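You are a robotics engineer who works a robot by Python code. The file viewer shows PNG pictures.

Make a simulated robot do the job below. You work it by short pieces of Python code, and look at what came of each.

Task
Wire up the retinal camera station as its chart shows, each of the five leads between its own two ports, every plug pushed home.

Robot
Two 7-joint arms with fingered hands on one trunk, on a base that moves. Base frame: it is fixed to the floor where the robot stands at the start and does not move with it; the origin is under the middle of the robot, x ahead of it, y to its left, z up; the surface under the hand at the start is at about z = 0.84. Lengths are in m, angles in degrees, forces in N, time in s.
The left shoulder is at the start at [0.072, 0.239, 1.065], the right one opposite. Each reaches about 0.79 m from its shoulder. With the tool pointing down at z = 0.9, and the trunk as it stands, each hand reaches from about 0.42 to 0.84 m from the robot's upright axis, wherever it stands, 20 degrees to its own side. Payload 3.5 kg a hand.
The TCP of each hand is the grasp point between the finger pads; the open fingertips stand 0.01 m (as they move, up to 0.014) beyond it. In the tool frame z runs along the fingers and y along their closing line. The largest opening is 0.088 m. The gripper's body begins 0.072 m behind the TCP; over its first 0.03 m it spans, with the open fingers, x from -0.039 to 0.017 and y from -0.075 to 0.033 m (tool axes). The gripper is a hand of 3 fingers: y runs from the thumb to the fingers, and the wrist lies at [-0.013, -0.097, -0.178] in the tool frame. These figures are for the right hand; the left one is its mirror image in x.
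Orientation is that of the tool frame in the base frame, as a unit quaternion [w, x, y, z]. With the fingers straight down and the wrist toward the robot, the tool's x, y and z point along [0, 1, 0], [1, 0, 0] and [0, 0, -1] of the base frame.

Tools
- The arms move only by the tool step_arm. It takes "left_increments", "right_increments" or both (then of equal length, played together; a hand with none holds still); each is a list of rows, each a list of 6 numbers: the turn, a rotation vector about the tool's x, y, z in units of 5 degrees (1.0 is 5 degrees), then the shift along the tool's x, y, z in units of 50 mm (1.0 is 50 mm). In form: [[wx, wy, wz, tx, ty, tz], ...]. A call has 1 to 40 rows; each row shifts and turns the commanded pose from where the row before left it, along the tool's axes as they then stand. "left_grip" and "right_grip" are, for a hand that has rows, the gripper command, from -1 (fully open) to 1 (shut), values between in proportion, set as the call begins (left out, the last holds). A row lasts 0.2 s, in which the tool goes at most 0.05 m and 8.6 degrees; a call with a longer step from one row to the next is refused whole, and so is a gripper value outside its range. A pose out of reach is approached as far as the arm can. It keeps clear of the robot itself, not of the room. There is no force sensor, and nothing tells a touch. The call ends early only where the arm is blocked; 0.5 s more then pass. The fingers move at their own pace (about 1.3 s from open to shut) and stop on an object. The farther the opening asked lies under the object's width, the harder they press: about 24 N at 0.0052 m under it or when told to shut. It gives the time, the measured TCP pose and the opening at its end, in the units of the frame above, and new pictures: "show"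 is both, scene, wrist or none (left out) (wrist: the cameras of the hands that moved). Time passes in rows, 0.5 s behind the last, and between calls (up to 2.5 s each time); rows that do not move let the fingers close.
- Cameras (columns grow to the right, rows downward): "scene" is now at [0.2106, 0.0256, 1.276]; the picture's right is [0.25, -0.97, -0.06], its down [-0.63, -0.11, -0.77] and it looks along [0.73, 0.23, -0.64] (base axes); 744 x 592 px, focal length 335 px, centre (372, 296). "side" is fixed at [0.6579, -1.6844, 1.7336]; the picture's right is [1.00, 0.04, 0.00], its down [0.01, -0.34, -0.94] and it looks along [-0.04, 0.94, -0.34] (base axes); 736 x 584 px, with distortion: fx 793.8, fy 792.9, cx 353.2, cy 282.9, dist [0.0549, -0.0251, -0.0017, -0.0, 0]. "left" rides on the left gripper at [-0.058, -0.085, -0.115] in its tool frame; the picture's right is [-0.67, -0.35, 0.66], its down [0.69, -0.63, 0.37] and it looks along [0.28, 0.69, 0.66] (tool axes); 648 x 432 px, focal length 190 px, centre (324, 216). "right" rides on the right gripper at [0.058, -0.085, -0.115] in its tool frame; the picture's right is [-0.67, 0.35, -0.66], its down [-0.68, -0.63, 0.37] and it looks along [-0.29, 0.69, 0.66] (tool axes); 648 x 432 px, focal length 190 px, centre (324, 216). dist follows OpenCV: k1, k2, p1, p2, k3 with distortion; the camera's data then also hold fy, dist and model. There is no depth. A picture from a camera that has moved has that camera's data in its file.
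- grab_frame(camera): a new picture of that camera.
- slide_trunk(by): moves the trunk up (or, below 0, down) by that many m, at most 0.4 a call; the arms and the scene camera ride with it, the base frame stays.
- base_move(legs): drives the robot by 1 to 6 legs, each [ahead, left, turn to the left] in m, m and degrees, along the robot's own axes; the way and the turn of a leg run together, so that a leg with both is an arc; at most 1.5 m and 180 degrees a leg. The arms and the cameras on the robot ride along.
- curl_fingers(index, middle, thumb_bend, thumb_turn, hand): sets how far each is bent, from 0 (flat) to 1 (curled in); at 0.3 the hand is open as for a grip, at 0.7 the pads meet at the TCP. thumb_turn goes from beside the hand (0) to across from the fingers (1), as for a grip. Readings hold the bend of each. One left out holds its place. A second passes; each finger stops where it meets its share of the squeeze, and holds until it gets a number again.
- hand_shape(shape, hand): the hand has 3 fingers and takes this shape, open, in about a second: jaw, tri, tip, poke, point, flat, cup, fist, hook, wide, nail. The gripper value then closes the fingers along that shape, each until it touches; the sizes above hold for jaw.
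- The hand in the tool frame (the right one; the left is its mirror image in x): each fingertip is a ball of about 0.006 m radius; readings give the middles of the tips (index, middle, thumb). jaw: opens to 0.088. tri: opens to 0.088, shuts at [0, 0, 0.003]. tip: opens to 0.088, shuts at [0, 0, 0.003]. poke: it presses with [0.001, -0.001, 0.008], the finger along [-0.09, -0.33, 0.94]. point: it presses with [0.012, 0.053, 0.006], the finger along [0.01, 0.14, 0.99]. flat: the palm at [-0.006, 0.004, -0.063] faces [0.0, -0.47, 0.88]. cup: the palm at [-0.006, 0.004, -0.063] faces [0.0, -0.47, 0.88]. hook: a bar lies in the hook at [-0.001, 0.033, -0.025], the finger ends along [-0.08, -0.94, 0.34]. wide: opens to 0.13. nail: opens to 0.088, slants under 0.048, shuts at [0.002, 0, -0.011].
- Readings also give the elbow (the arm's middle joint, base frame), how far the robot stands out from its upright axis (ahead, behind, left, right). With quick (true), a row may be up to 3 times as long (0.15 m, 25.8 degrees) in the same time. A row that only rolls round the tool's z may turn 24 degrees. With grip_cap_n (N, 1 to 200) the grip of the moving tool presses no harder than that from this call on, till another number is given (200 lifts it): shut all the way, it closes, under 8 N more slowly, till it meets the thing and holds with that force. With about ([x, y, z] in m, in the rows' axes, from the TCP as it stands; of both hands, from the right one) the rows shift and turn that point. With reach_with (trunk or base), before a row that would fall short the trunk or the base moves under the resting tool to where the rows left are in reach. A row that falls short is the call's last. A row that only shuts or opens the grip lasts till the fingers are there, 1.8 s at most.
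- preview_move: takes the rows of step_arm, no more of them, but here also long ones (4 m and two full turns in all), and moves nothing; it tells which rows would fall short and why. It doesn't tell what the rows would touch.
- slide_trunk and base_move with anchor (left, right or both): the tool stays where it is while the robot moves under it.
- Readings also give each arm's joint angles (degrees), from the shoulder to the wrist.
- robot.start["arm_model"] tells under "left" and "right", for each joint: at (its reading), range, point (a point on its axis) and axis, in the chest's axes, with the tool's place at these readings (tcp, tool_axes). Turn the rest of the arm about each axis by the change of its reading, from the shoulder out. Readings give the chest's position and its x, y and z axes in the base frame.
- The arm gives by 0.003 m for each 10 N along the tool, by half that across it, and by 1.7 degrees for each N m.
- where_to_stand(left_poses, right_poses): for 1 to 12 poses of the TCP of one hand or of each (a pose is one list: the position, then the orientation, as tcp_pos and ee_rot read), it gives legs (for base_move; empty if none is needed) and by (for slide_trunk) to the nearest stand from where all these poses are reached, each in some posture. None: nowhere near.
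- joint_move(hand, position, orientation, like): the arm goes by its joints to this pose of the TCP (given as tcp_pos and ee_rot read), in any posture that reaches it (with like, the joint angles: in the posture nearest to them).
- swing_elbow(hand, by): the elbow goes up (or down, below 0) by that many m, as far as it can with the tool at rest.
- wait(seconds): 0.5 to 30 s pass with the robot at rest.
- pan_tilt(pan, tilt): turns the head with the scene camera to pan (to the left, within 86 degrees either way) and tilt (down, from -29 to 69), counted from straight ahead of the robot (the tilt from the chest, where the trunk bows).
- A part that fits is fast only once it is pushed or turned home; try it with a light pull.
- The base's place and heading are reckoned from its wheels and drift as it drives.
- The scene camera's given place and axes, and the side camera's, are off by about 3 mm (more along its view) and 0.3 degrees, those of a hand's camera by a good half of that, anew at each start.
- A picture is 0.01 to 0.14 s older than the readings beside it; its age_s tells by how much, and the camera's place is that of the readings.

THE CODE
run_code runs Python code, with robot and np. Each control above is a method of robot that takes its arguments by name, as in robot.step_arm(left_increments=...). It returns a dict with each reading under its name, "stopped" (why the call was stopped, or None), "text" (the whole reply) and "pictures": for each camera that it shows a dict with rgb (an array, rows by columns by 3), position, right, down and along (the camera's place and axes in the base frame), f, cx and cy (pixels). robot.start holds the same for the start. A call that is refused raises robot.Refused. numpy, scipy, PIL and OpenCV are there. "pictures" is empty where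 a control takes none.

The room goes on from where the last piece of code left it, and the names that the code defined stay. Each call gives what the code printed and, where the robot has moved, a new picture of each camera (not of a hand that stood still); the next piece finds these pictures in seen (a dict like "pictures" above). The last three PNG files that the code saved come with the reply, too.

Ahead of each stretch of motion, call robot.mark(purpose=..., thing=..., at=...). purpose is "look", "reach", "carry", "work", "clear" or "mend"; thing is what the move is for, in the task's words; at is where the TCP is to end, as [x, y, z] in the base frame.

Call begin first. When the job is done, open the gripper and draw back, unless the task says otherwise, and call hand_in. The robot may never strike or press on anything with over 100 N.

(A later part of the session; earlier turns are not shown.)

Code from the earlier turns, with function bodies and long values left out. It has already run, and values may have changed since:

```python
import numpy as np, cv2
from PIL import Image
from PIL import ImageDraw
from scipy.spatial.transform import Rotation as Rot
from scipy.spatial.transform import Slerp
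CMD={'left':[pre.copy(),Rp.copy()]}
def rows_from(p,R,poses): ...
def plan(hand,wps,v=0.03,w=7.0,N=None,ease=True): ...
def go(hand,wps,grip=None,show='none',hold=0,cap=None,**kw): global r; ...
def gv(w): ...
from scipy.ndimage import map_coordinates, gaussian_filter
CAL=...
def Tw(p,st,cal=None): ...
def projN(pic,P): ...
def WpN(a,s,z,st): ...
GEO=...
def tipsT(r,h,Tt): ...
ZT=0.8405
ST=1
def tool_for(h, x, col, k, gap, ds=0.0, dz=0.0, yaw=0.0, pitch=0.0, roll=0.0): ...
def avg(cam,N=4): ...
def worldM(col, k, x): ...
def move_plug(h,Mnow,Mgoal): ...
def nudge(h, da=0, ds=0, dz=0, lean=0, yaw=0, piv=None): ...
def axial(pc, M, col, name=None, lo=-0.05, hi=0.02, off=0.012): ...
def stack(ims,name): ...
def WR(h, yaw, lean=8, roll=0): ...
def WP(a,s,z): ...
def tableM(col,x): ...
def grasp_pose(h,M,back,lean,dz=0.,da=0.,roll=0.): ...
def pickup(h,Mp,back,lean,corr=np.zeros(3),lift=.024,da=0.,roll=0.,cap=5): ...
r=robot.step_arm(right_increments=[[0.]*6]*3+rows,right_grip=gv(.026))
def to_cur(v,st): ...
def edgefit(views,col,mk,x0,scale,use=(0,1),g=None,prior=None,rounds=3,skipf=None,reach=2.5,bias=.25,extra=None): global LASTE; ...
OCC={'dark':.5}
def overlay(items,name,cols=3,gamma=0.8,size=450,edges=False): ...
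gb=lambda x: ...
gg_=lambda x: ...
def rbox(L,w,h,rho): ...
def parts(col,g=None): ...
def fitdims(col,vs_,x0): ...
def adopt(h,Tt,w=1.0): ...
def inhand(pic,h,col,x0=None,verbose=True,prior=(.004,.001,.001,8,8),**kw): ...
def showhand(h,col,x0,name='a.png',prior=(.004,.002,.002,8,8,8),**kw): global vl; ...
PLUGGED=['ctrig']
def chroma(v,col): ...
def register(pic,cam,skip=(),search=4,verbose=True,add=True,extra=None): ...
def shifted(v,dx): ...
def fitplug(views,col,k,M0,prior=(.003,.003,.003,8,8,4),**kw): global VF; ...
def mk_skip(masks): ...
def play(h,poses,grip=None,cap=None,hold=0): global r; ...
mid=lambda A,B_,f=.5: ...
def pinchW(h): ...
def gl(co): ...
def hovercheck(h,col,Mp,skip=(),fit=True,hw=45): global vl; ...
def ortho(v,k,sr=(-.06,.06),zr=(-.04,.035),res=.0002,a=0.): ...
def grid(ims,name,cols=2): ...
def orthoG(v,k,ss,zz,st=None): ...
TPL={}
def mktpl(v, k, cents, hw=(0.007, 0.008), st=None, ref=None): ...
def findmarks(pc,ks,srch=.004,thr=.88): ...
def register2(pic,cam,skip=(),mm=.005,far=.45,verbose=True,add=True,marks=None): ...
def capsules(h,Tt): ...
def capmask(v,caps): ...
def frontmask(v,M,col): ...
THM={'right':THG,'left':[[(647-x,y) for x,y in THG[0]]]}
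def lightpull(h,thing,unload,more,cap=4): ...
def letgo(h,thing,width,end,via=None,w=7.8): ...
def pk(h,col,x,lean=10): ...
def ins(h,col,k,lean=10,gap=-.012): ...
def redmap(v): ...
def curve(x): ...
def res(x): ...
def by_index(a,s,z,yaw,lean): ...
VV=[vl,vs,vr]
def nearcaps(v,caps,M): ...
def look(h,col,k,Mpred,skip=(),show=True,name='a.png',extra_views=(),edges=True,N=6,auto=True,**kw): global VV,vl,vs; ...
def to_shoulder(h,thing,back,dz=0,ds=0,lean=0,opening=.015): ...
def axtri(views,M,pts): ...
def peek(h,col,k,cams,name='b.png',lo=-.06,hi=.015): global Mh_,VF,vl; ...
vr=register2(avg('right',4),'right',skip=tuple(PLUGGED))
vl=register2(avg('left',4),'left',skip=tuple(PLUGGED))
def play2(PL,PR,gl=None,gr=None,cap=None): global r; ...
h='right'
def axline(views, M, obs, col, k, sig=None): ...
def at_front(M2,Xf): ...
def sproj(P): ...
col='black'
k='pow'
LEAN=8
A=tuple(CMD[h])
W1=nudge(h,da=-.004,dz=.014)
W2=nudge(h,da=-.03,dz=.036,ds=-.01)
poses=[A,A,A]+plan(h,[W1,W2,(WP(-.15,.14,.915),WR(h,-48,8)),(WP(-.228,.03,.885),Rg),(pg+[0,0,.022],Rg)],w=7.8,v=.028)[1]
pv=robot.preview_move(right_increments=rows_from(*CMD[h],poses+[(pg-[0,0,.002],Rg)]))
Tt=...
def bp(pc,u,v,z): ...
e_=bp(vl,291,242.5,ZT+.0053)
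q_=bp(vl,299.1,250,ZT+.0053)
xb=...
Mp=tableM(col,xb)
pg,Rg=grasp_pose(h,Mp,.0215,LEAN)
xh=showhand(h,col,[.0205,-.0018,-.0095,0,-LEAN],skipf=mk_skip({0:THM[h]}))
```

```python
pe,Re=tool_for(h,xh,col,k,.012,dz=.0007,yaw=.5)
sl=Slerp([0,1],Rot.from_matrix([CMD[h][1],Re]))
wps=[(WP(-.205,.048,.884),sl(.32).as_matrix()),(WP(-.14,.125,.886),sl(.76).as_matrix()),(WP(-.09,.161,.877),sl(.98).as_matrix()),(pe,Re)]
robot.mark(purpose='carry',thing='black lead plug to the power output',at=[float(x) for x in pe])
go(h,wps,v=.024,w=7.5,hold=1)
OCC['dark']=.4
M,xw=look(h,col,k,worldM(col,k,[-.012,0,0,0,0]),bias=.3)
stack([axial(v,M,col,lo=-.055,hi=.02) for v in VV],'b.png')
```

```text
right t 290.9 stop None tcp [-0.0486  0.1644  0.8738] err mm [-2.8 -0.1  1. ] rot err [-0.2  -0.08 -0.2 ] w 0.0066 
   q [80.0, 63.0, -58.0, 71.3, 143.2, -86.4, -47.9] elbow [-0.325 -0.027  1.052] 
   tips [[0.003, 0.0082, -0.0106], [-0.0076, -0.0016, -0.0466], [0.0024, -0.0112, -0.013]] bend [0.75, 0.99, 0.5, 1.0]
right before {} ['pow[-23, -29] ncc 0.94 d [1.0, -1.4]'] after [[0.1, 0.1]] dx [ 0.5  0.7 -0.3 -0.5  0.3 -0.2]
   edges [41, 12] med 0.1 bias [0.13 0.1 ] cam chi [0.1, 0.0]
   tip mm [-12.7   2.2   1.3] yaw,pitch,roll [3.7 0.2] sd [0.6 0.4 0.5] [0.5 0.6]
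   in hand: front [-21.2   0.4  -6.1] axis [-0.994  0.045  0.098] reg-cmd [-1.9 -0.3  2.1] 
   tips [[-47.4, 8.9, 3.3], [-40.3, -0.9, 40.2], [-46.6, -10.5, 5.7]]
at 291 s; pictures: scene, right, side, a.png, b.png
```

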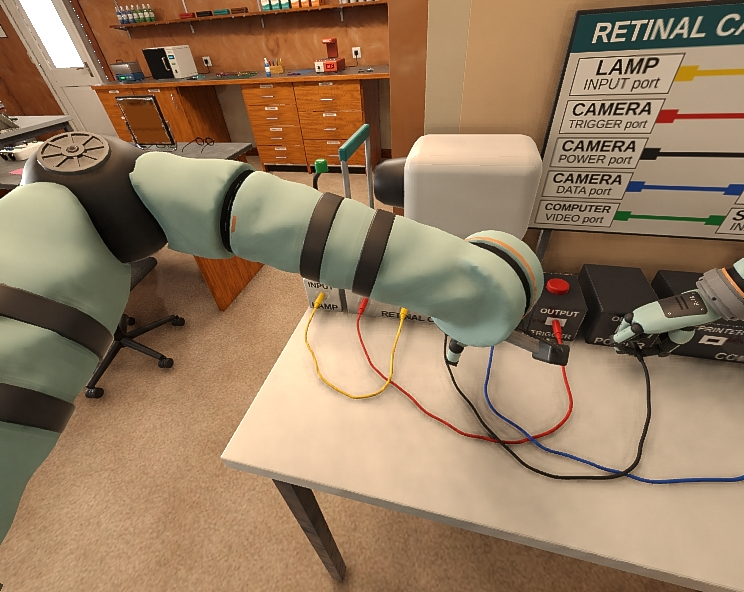

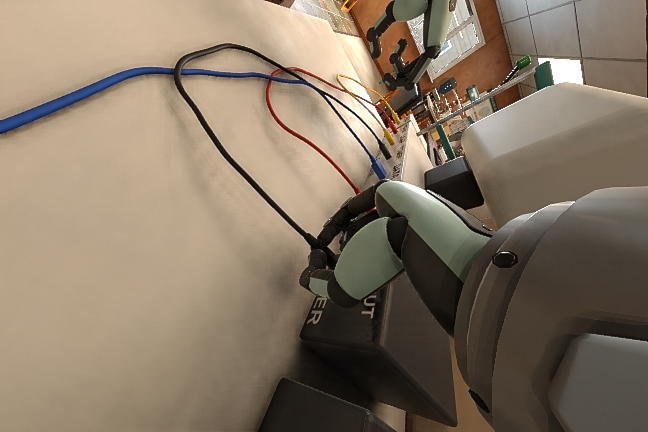

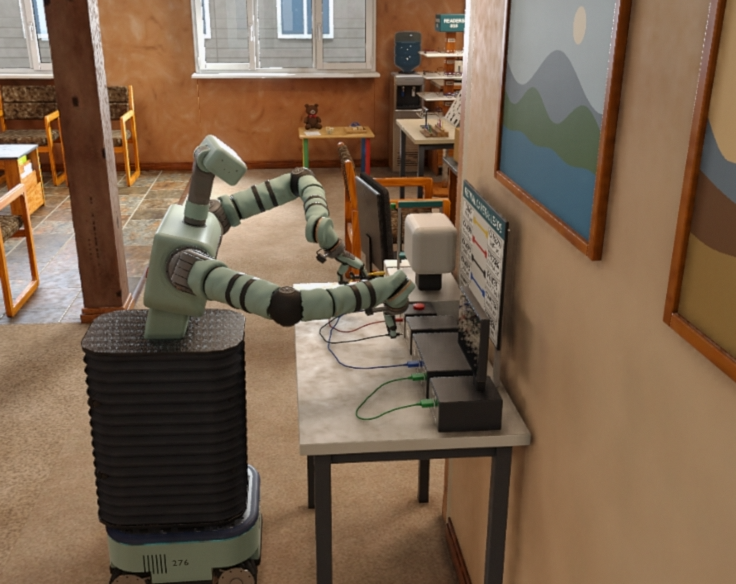

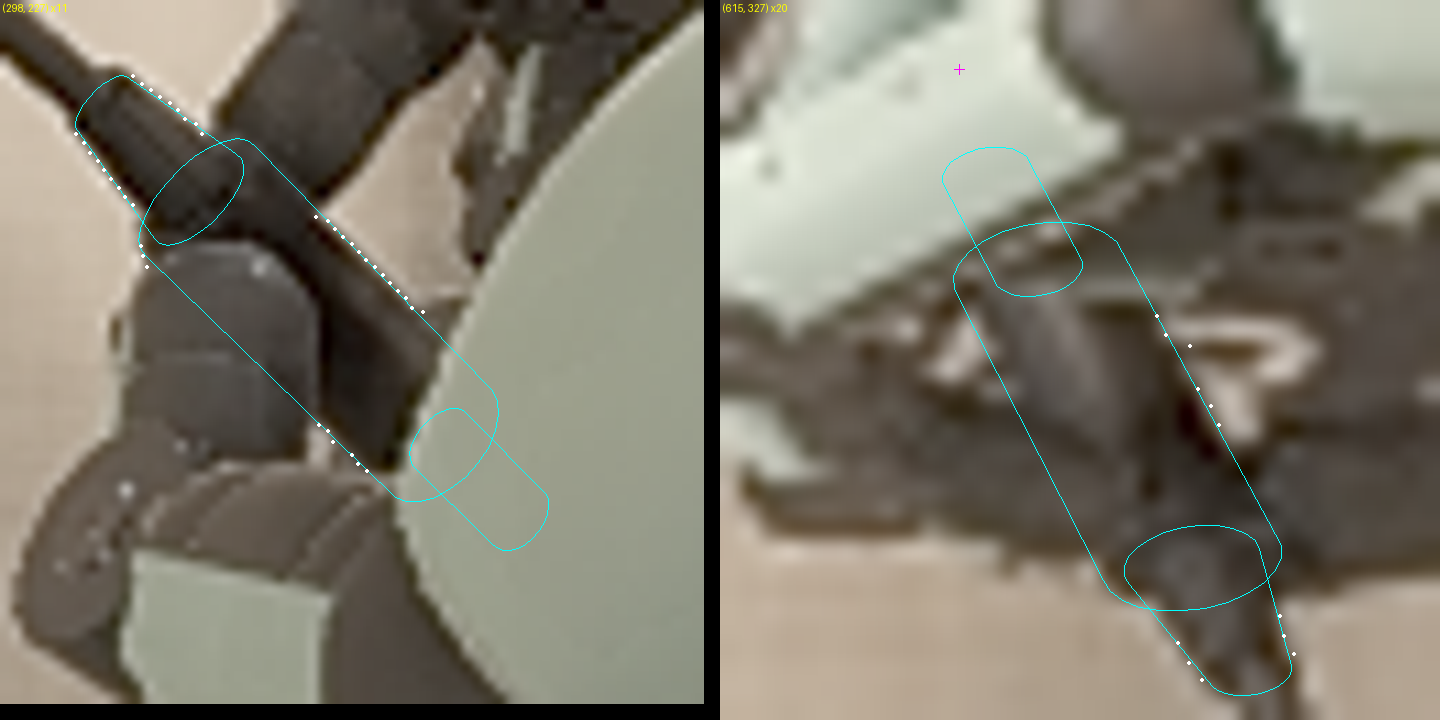

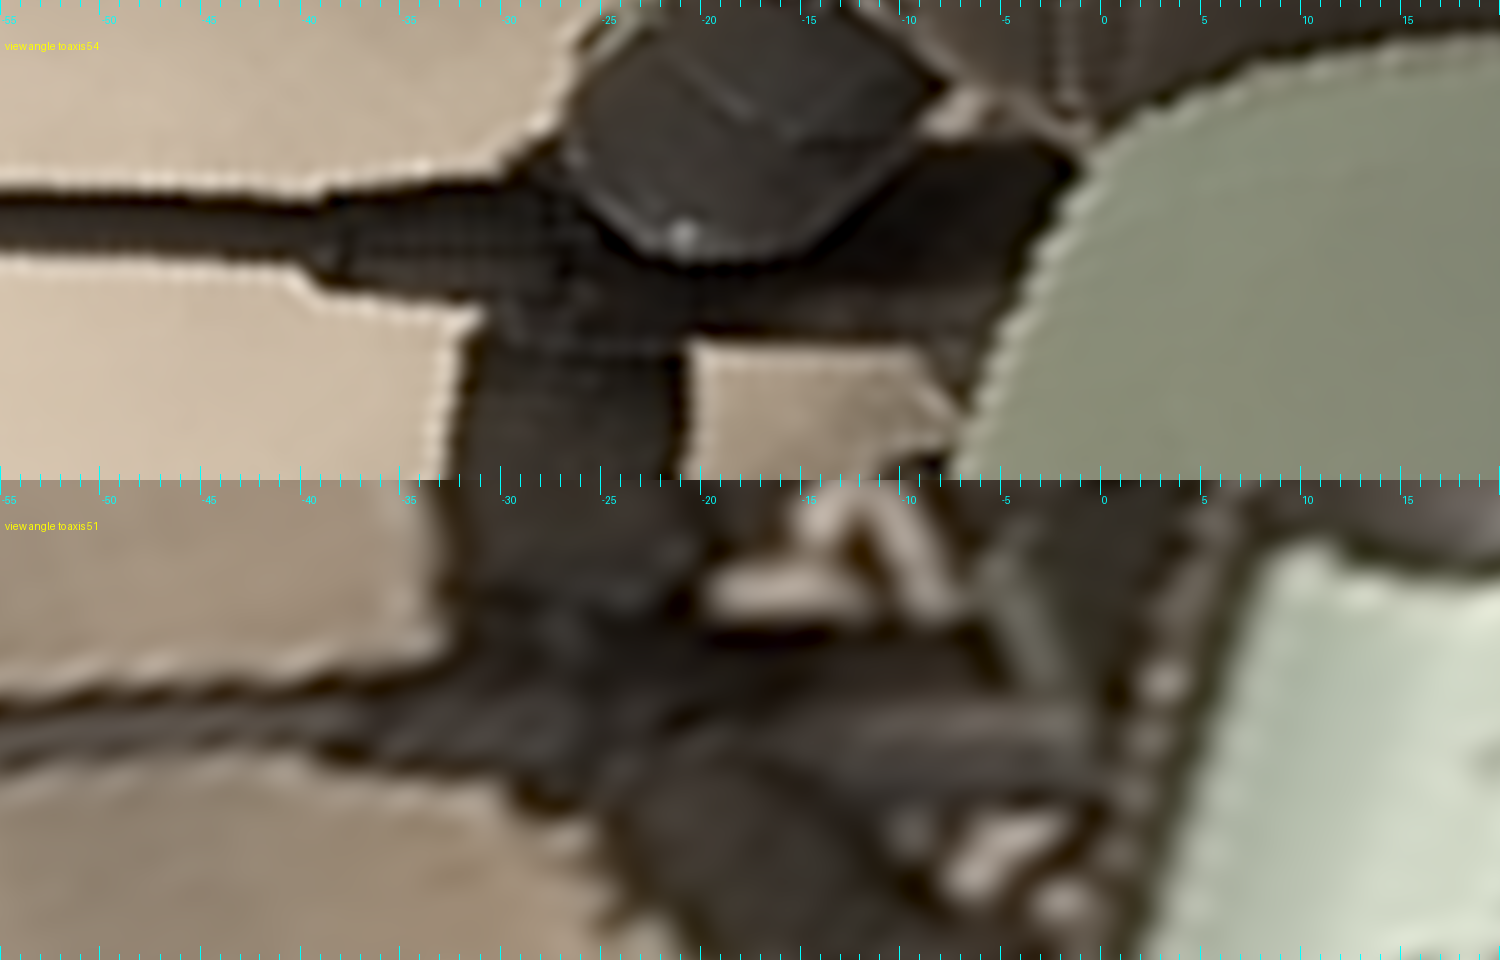

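```python
Mg=worldM(col,k,[-.0035,.0005,.0001,1.5,.5]); P1=move_plug(h,M,Mg)
robot.mark(purpose='carry',thing='black lead plug to the power output',at=[float(x) for x in P1[0]])
go(h,[P1],N=3,hold=1)
M,xw=look(h,col,k,worldM(col,k,[-.0035,0,0,.5,.5]),bias=.3)
Mh_=worldM(col,k,[GEO[col]['pin'],0,0,0,0])
stack([axial(v,Mh_,col,lo=-.065,hi=.01) for v in VV],'b.png')
```

```text
right t 291.7 stop None tcp [-0.0375  0.1634  0.8718] err mm [-1.  -0.5  0.4] rot err [-0.05 -0.08 -0.36] w 0.0066 
   q [81.6, 62.2, -60.2, 69.2, 142.7, -84.3, -48.1] elbow [-0.323 -0.022  1.054] 
   tips [[0.003, 0.0082, -0.0106], [-0.0076, -0.0016, -0.0466], [0.0024, -0.0112, -0.013]] bend [0.75, 0.99, 0.5, 1.0]
right before {} ['pow[-23, -29] ncc 0.88 d [-1.5, -0.2]'] after [[0.1, -0.1]] dx [ 0.5 -1.   0.5  0.7  0.4 -0.1]
   edges [36, 7] med 0.08 bias [0.02 0.08] cam chi [0.1, 0.1]
   tip mm [-2.6  1.5 -0.7] yaw,pitch,roll [2.  0.1] sd [0.6 0.6 0.8] [0.8 1. ]
   in hand: front [-20.2  -0.8  -7.6] axis [-0.993  0.05   0.104] reg-cmd [0.1 1.7 0. ] 
   tips [[-35.8, 10.5, -0.2], [-29.2, 0.7, 36.8], [-35.8, -8.9, 2.3]]
at 292 s; pictures: scene, right, side, a.png, b.png
```

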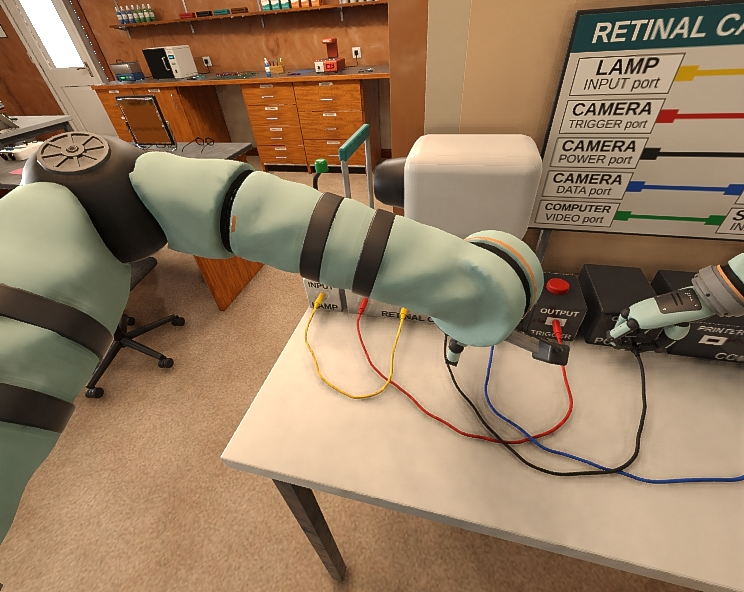

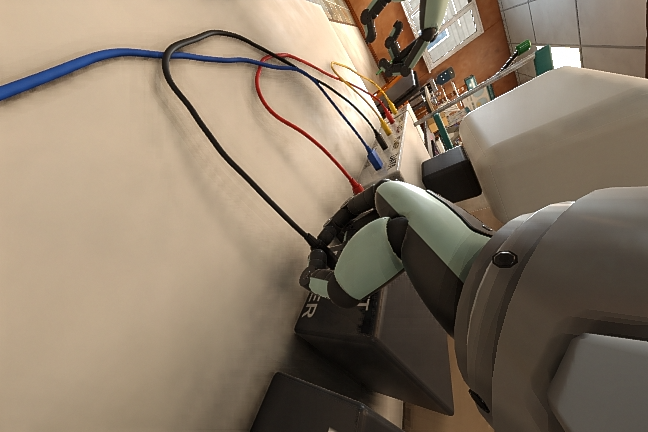

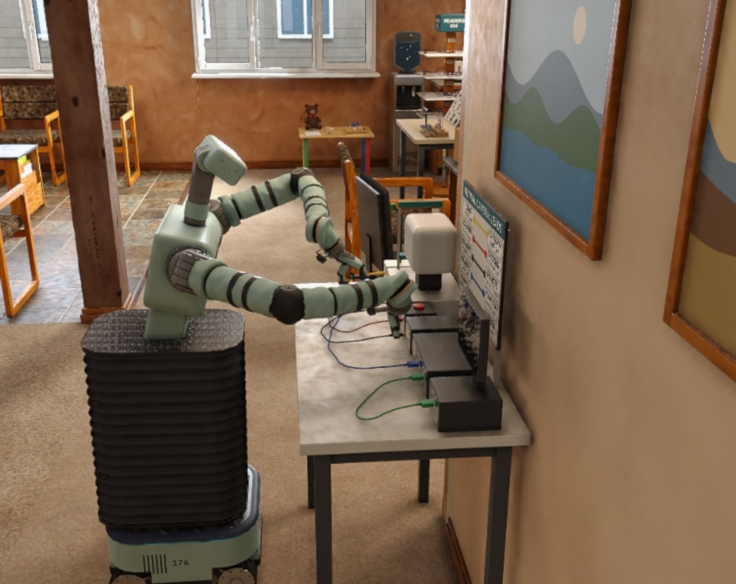

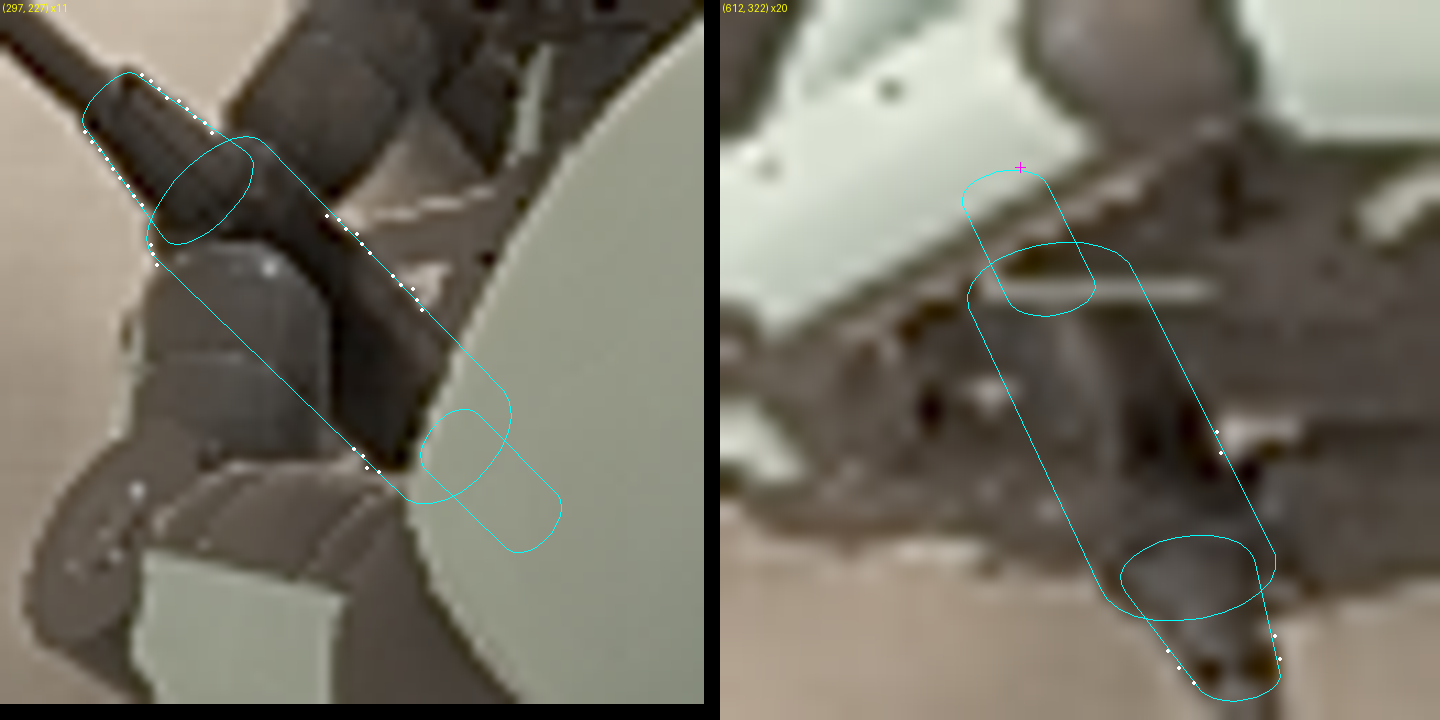

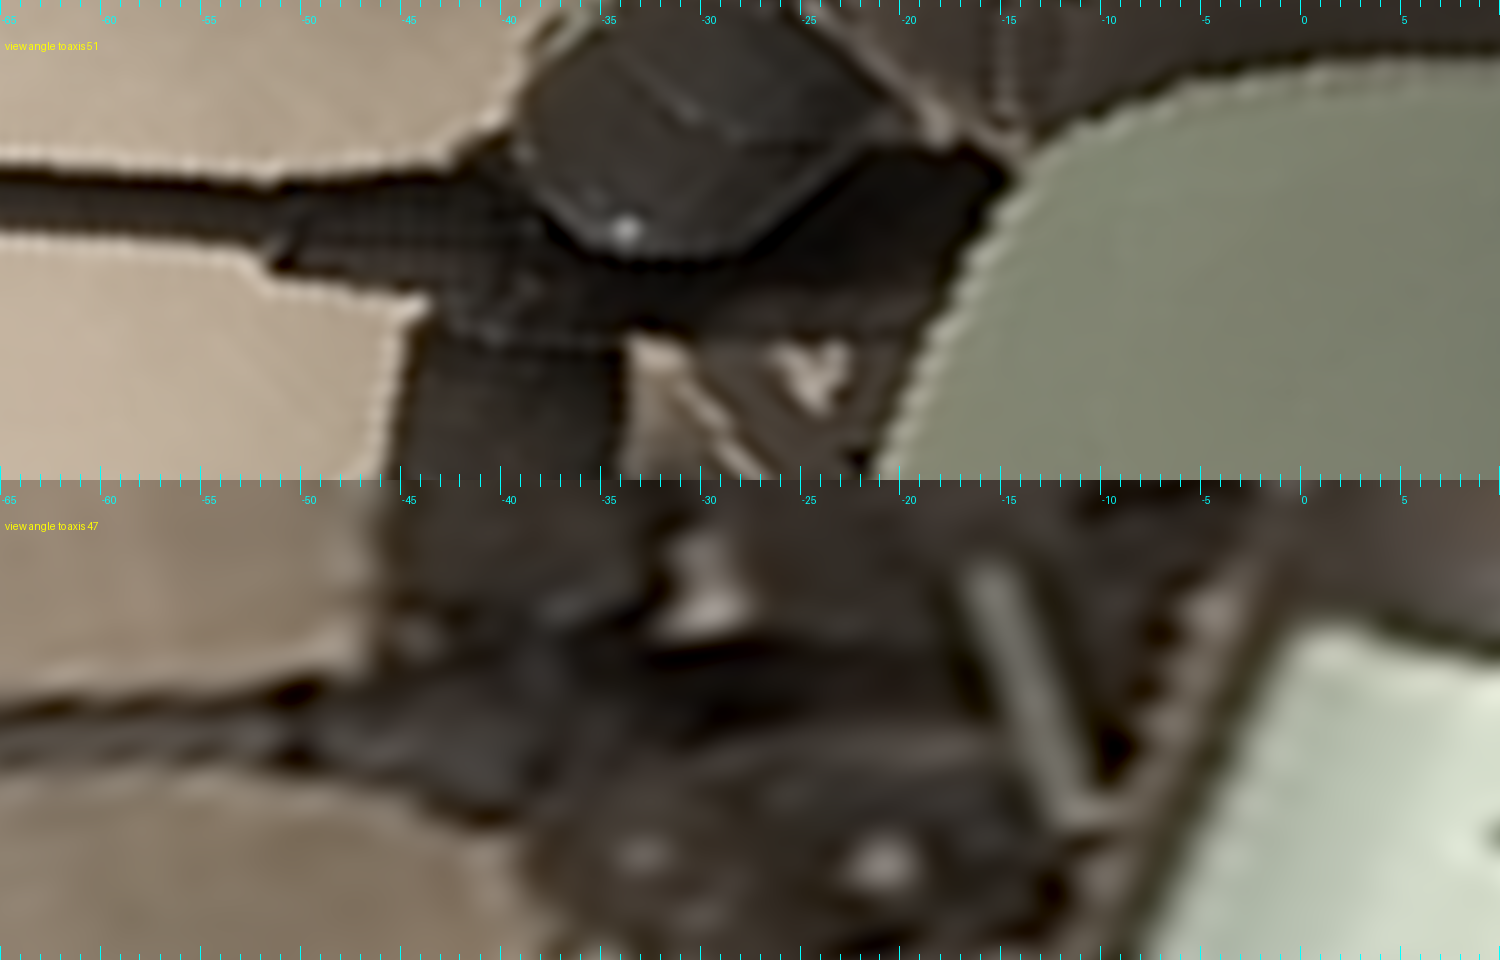

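```python
def faces(views,k,name,s0=.125,s1=-.135,res=.0002):
    ims=[]
    for v in views:
        ss,zz=np.meshgrid(np.arange(s0,s1,-res),np.arange(.035,-.042,-res))
        uv,dep=projN(v,WpN(0*ss,CAL['s'][k]+ss,CAL['z']+zz,ST))
        a=np.stack([map_coordinates(v['rgb'][...,c].astype(float),[uv[...,1],uv[...,0]],order=3,cval=0) for c in range(3)],-1).clip(0,255)
        im=Image.fromarray((255*(a/255)**.7).astype(np.uint8)); d=ImageDraw.Draw(im)
        for s_ in np.arange(.12,s1,-.01): d.line([(s0-s_)/res,0,(s0-s_)/res,im.height],fill=(0,160,160))
        for z_ in np.arange(.03,-.042,-.01): d.line([0,(.035-z_)/res,im.width,(.035-z_)/res],fill=(0,160,160))
        ims.append(im)
    stack(ims,name)
vs_=register2(avg('scene',8),'scene',skip=('pow',)+tuple(PLUGGED),add=False)
faces([VV[0],vs_,vr],k,'c.png')
```

```text
scene before {'print': [0.1, 0.2]} ['ccam[44, -29] ncc 0.96 d [-0.5, -0.6]', 'ccam[90, 20] ncc 0.89 d [-0.5, -0.4]', 'lamp[18, 21] ncc 0.92 d [-0.1, -0.7]', 'lamp[-17, -29] ncc 0.92 d [0.0, -0.4]', 'clamp[35, -29] ncc 0.92 d [-0.2, -0.4]', 'clamp[-18, -29] ncc 0.94 d [-0.1, -0.4]', 'trig[19, 20] ncc 0.92 d [-0.1, -0.7]', 'trig[-19, 20] ncc 0.93 d [-0.1, -0.5]'] after [[0.0, 0.0], [0.0, -0.0], [-0.1, 0.0], [-0.0, -0.1], [0.0, 0.0], [-0.1, 0.1], [-0.0, 0.0], [0.1, -0.1], [0.1, -0.0]] dx [ 0.2 -0.2 -0.1  0.4 -0.5 -0. ]
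at 292 s; pictures: c.png
```

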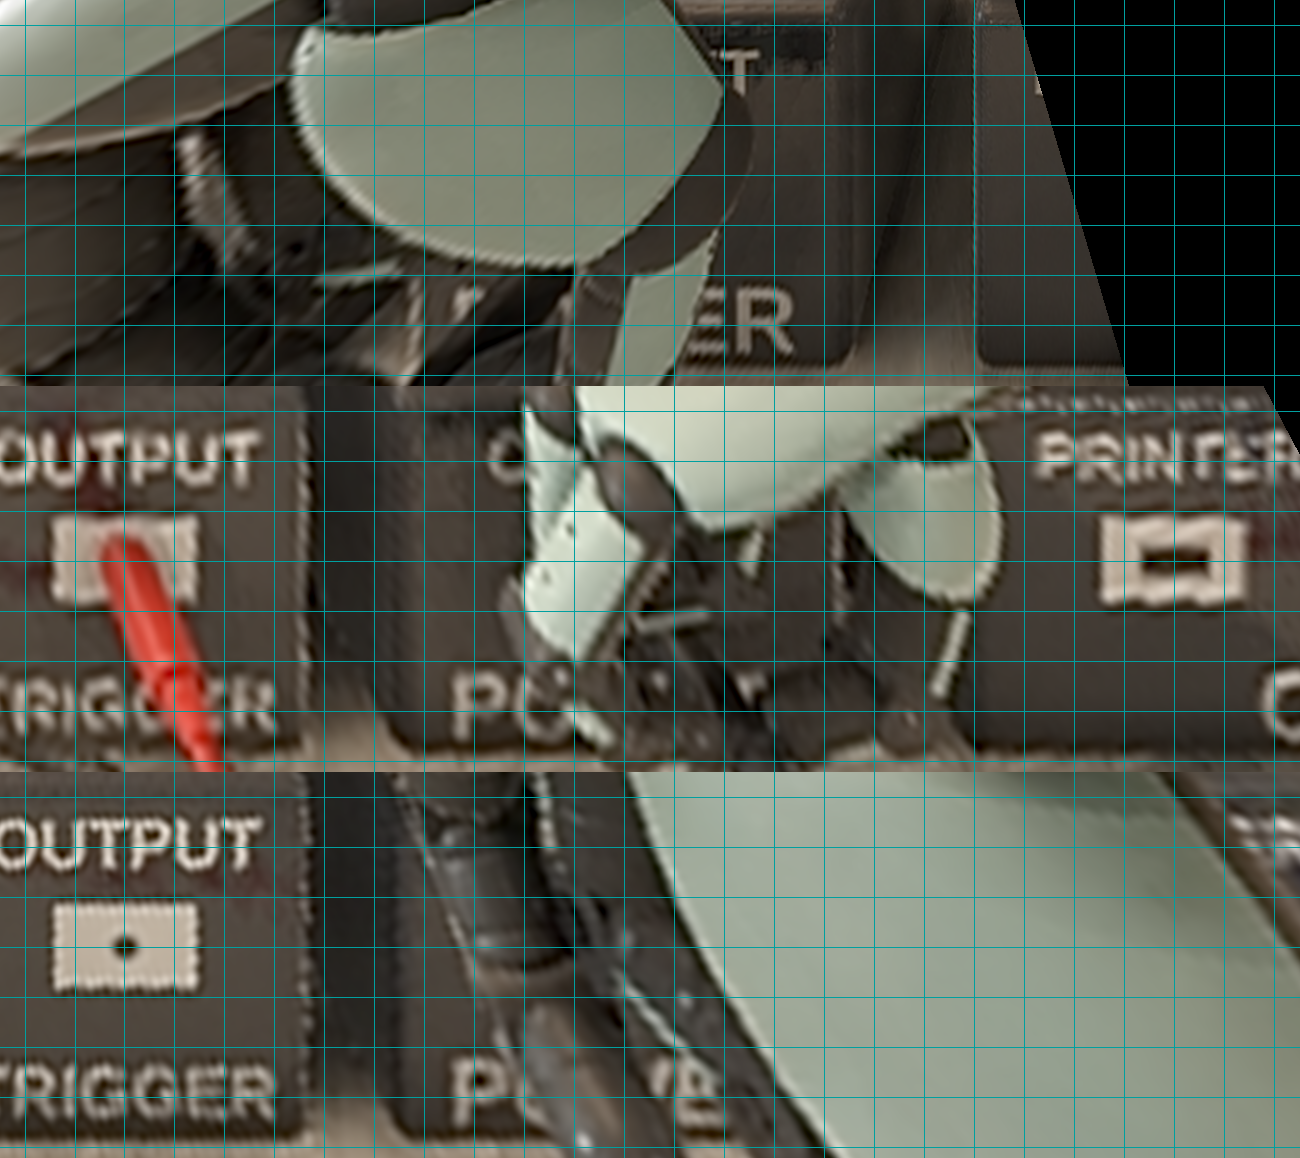

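```python
Mn=worldM(col,k,[-.003,.0012,-.0006,1.7,.1])
Ma=worldM(col,k,[-.0022,.0001,0,.8,.3]); Mg=worldM(col,k,[.003,.0001,0,.8,.3])
P1=move_plug(h,Mn,Ma); P2=move_plug(h,Mn,Mg)
robot.mark(purpose='work',thing='black lead plug into the power output',at=[float(x) for x in P2[0]])
play(h,[P1,mid(P1,P2,.2),mid(P1,P2,.6),P2],hold=1)
M,xw=look(h,col,k,worldM(col,k,[.002,0,0,.5,.3]),bias=.3)
stack([axial(v,Mh_,col,lo=-.065,hi=.01) for v in VV],'b.png')
```

```text
right t 292.8 stop None tcp [-0.03    0.1635  0.8712] err mm [ 0.5  0.2 -0.7] rot err [-0.06 -0.34 -0.23] w 0.0066 
   q [81.7, 61.3, -59.9, 67.4, 142.2, -83.9, -48.5] elbow [-0.317 -0.019  1.052] 
   tips [[0.0029, 0.0061, -0.0104], [-0.0076, -0.0016, -0.0466], [0.0024, -0.0112, -0.013]] bend [0.75, 0.99, 0.5, 1.0]
right before {} [] after [] dx [0. 0. 0. 0. 0. 0.]
   edges [30, 4] med 0.08 bias [0.06 0.19] cam chi [0.4, 0.0]
   tip mm [ 2.6 -0.4  0.4] yaw,pitch,roll [1. 3.] sd [1.1 1.7 2. ] [1.9 2.5]
   in hand: front [-19.7  -0.9  -8.9] axis [-0.997  0.052  0.06 ] reg-cmd [-0.   1.1 -1.2] 
   tips [[-29.8, 7.2, -1.1], [-23.7, -0.7, 36.0], [-30.2, -10.1, 1.5]]
at 293 s; pictures: scene, right, side, a.png, b.png
```

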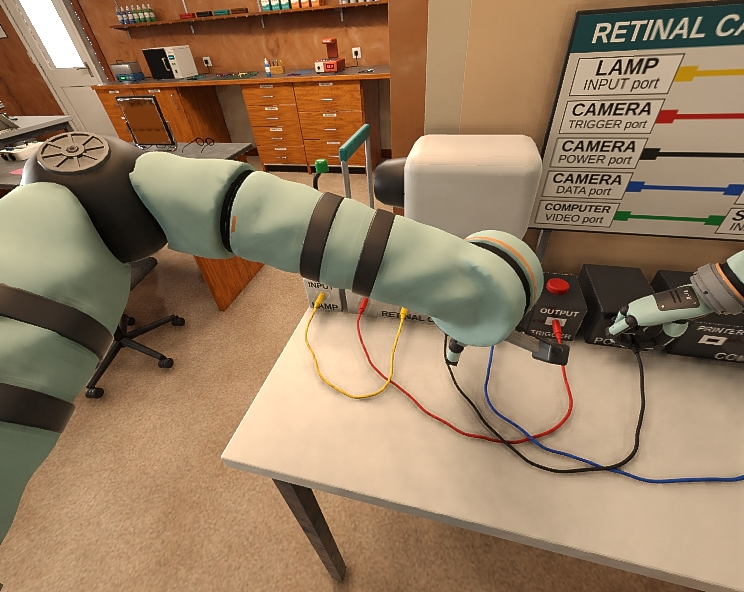

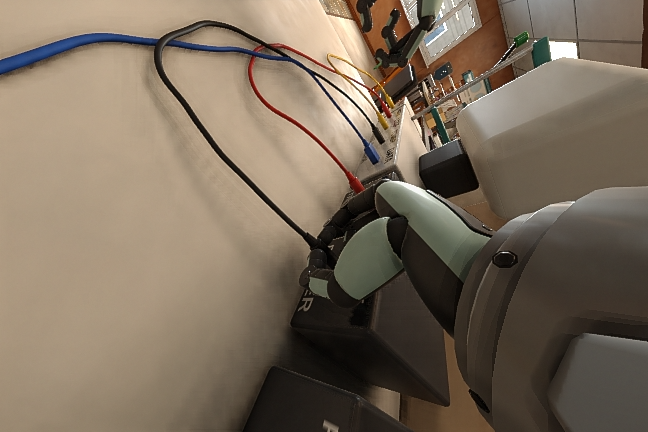

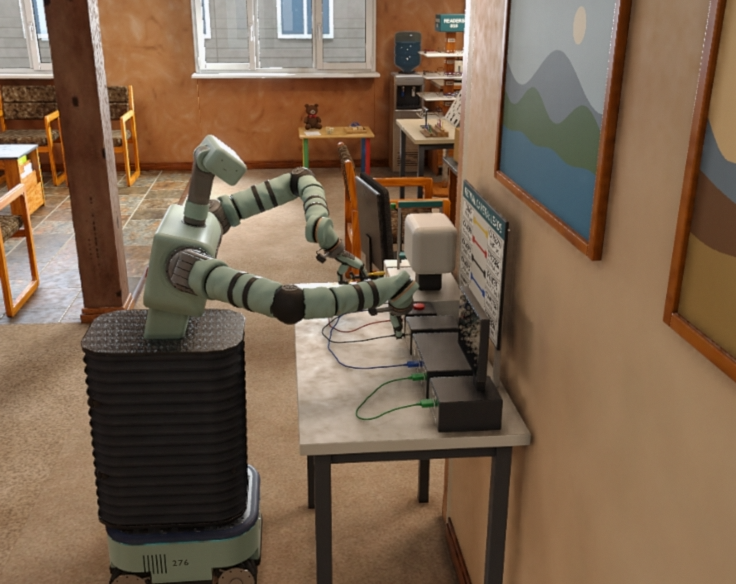

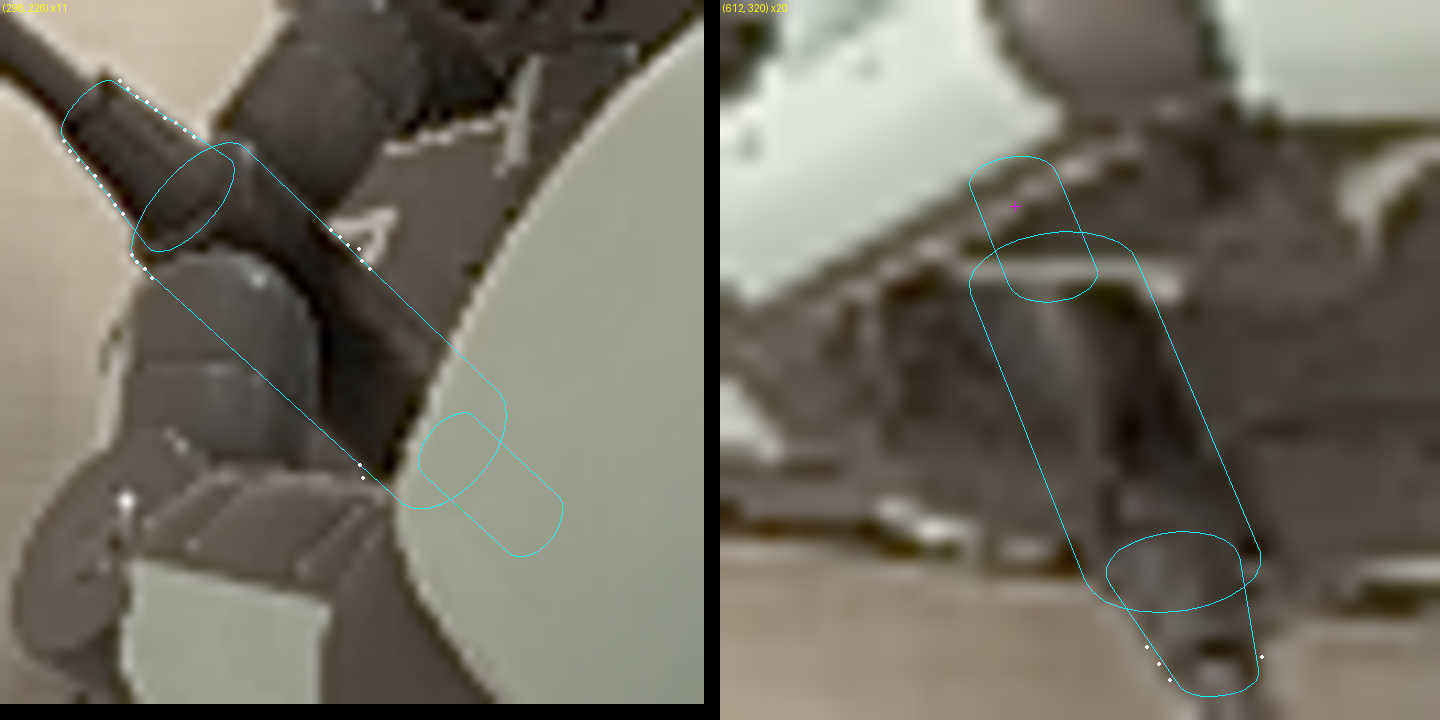

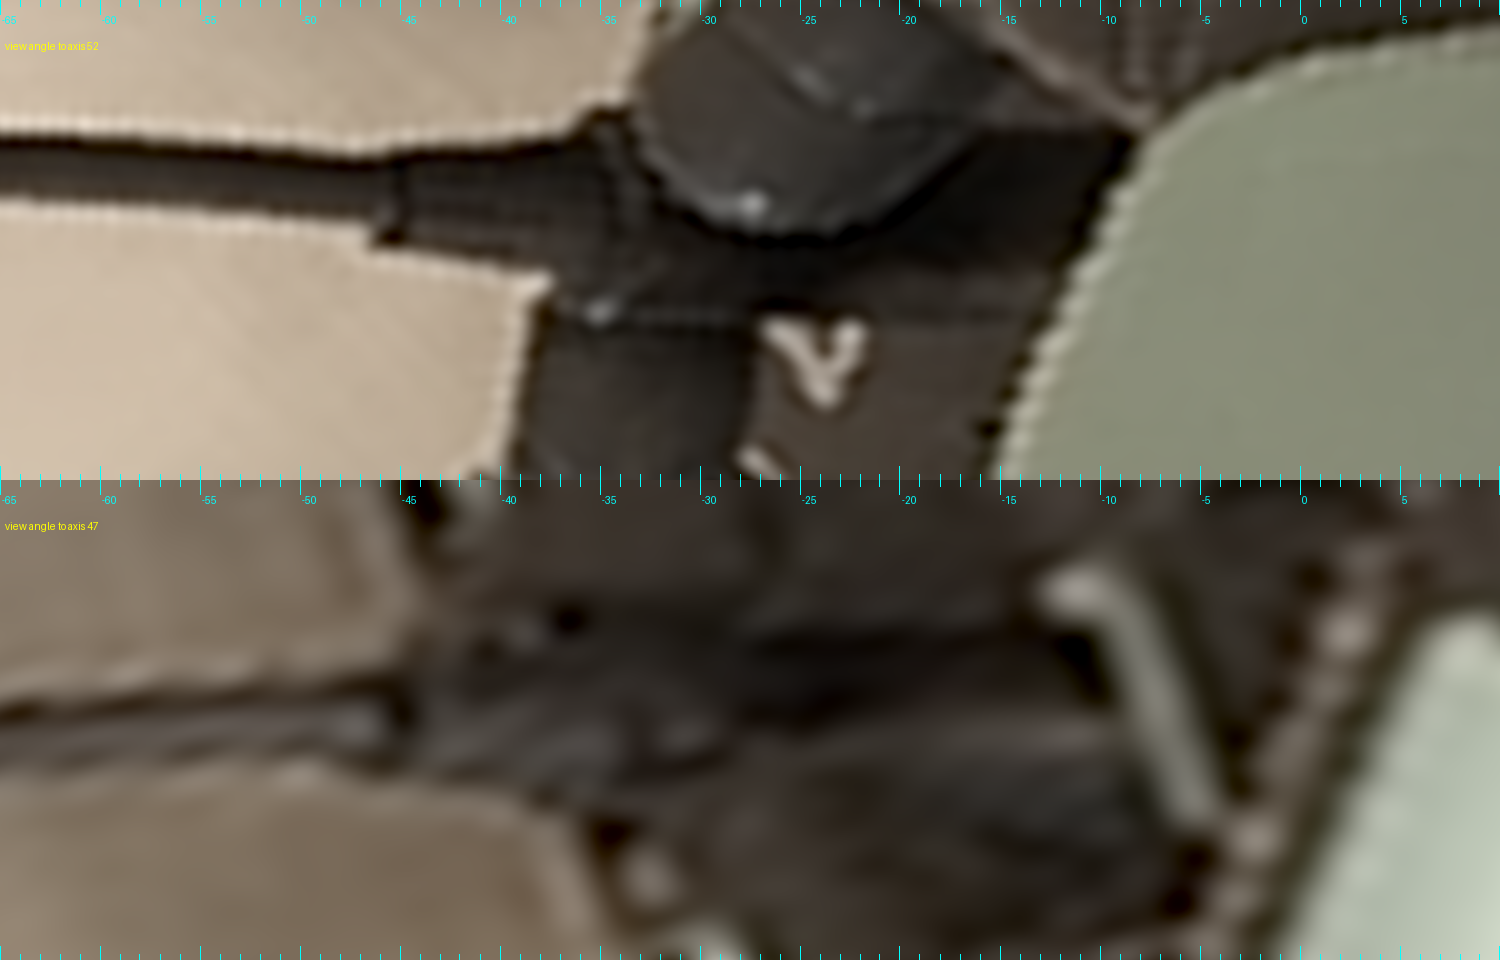

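```python
for c,tp in TPL['pow']: print(np.round(c*1e3,1),tp.shape)
c,tp=[x for x in TPL['pow'] if x[0][0]<-.02 and x[0][1]<0][0]
ny,nx=tp.shape; sv=(np.arange(nx)-nx//2)*.25+c[0]*1e3
Image.fromarray(np.clip(tp[::-1,::-1]/tp.max()*255,0,255).astype(np.uint8)).resize((nx*6,ny*6)).save('a.png'); print(sv[0],sv[-1])
i0=np.argmin(abs(sv+35.5)); i1=np.argmin(abs(sv+25.5)); i1-=(i1-i0)%2
TPL['pow'].append((np.array([(sv[i0]+sv[i1])/2e3,c[1]]),tp[:,i0:i1+1].copy()))
M,xw=look(h,col,k,worldM(col,k,[.002,0,0,.5,.3]),bias=.3,show=False)
stack([axial(v,Mh_,col,lo=-.065,hi=.01) for v in VV],'b.png'); faces(VV,k,'c.png')
```

```text
[18. 20.] (57, 73)
[ 23. -29.] (65, 81)
[-23. -29.] (65, 81)
-33.0 -13.0
right before {} ['pow[-29, -29] ncc 0.94 d [0.2, -0.7]'] after [[0.0, 0.0]] dx [ 0.3  0.2 -0.1 -0.1  0.2 -0.1]
   edges [30, 4] med 0.09 bias [0.09 0.24] cam chi [0.2, 0.1]
   tip mm [ 3.4 -0.6  0.9] yaw,pitch,roll [0.6 3.4] sd [0.7 1.6 2. ] [1.9 2.5]
   in hand: front [-19.9  -1.   -8.9] axis [-0.998  0.044  0.053] reg-cmd [ 0.6  1.1 -0.8] 
   tips [[-29.2, 7.2, -0.7], [-23.1, -0.7, 36.5], [-29.5, -10.1, 2.0]]
at 293 s; pictures: a.png, b.png, c.png
```

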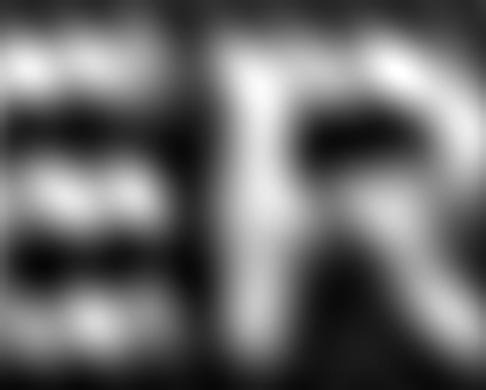

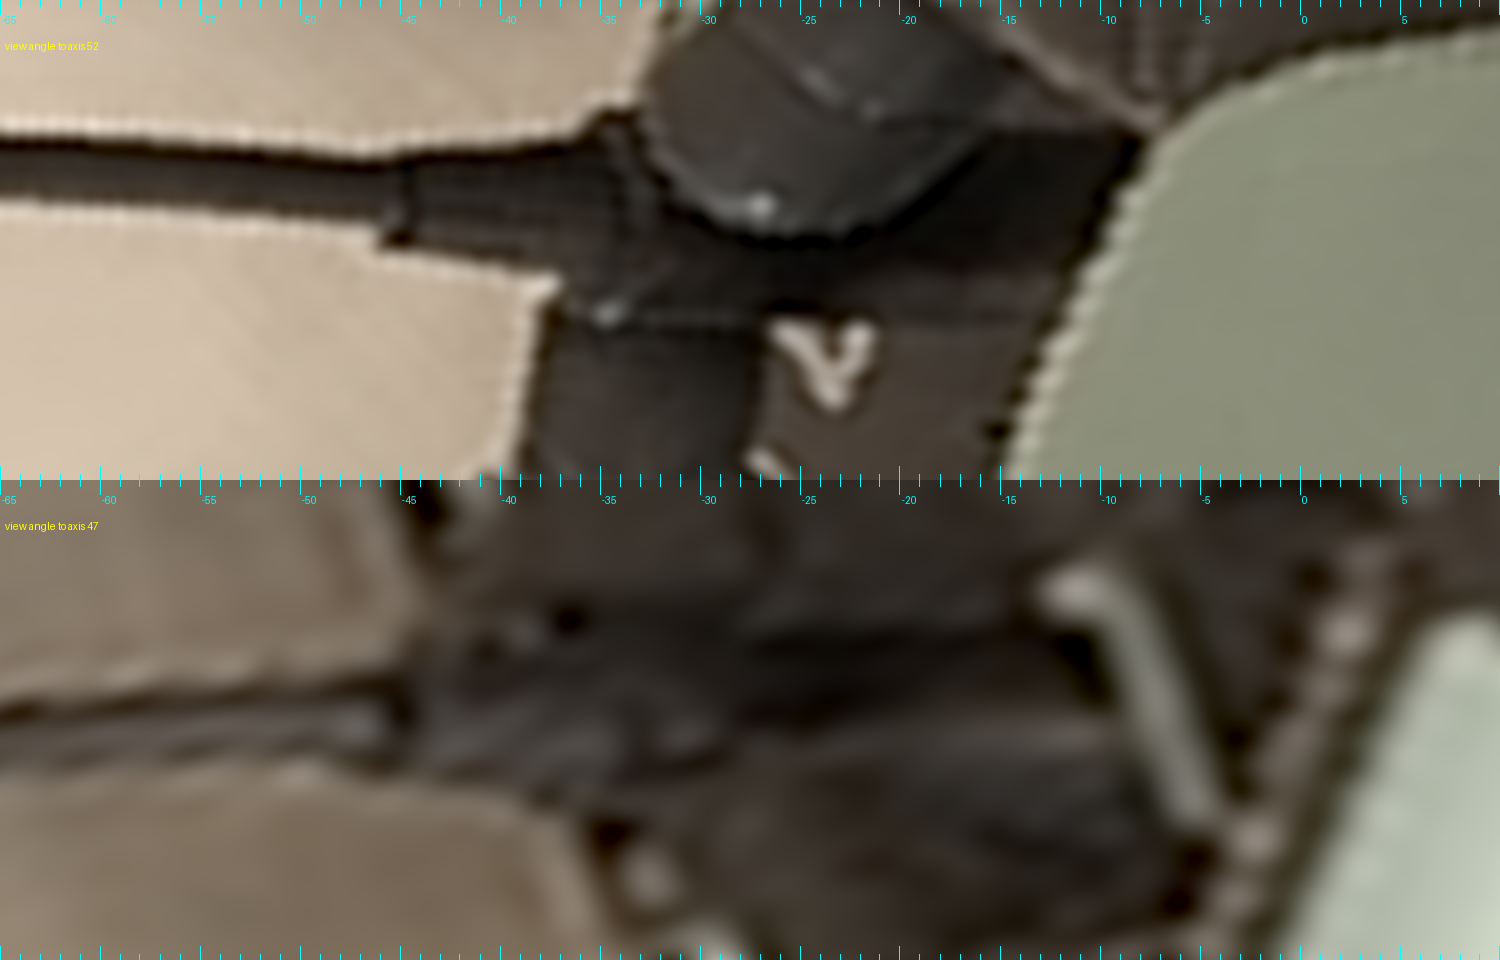

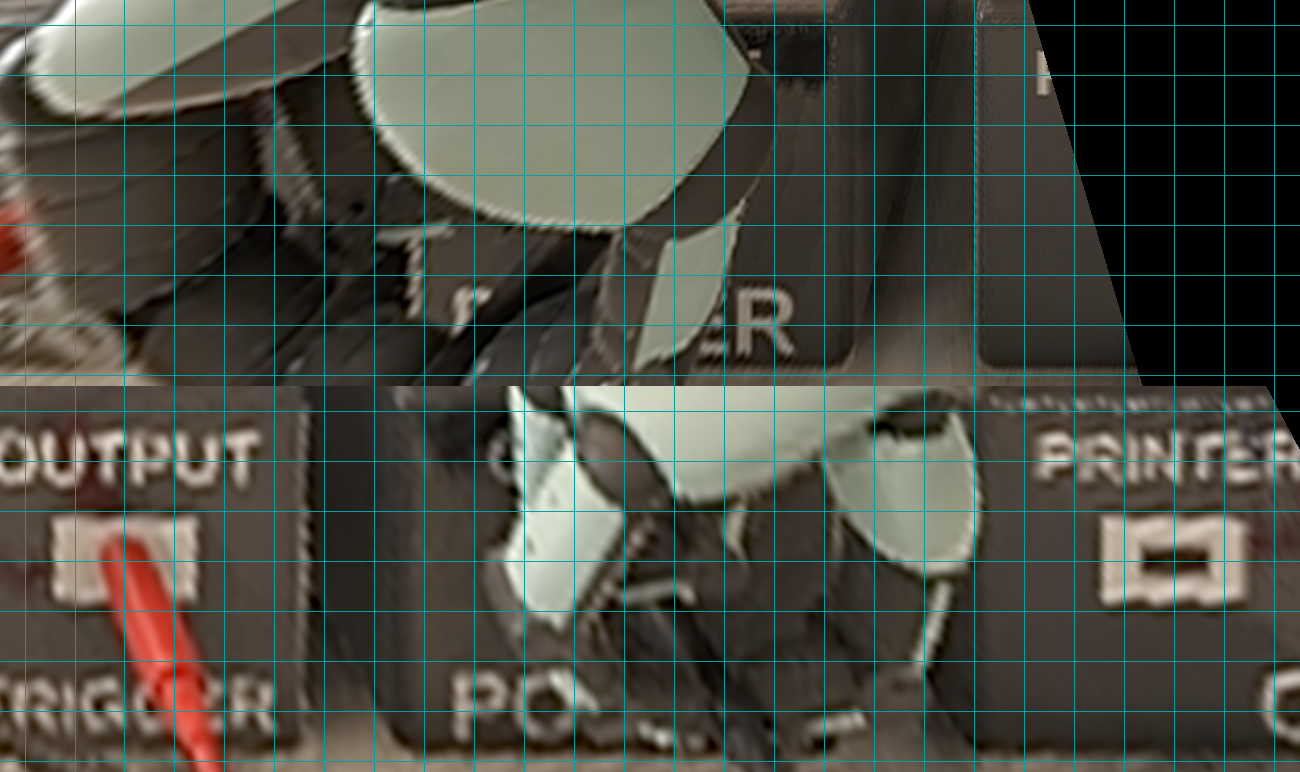

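```python
print(axtri(VV,Mh_,[(-45.3,-1.9),(-46.5,.1)]))
A=tuple(CMD[h]); P1=nudge(h,da=.0008,dz=.0011,ds=.0008); P2=nudge(h,da=.0035,dz=.0011,ds=.0008)
robot.mark(purpose='work',thing='black lead plug into the power output',at=[float(x) for x in P2[0]])
play(h,[P1,mid(P1,P2,.5),P2],grip=1,cap=8,hold=1)
peek(h,col,k,('right','scene'))
```

```text
res [0.1, 0.1] [-45.   -1.   -1.7]
right t 293.7 stop None tcp [-0.0301  0.1628  0.8725] err mm [-3.1 -1.3 -0.5] rot err [-0.06 -0.34 -0.23] w 0.0061 
   q [82.0, 60.9, -59.9, 66.8, 142.2, -84.3, -48.4] elbow [-0.318 -0.017  1.057] 
   tips [[0.0029, 0.0061, -0.0104], [-0.0071, -0.0023, -0.0493], [0.0024, -0.0112, -0.013]] bend [0.75, 1.0, 0.5, 1.0]
tips [[-28.2, 7.4, 2.0], [-22.9, -1.2, 41.7], [-28.6, -9.9, 4.6]] reg-cmd [-1.9  0.5  0.8]
at 294 s; pictures: scene, side, b.png
```

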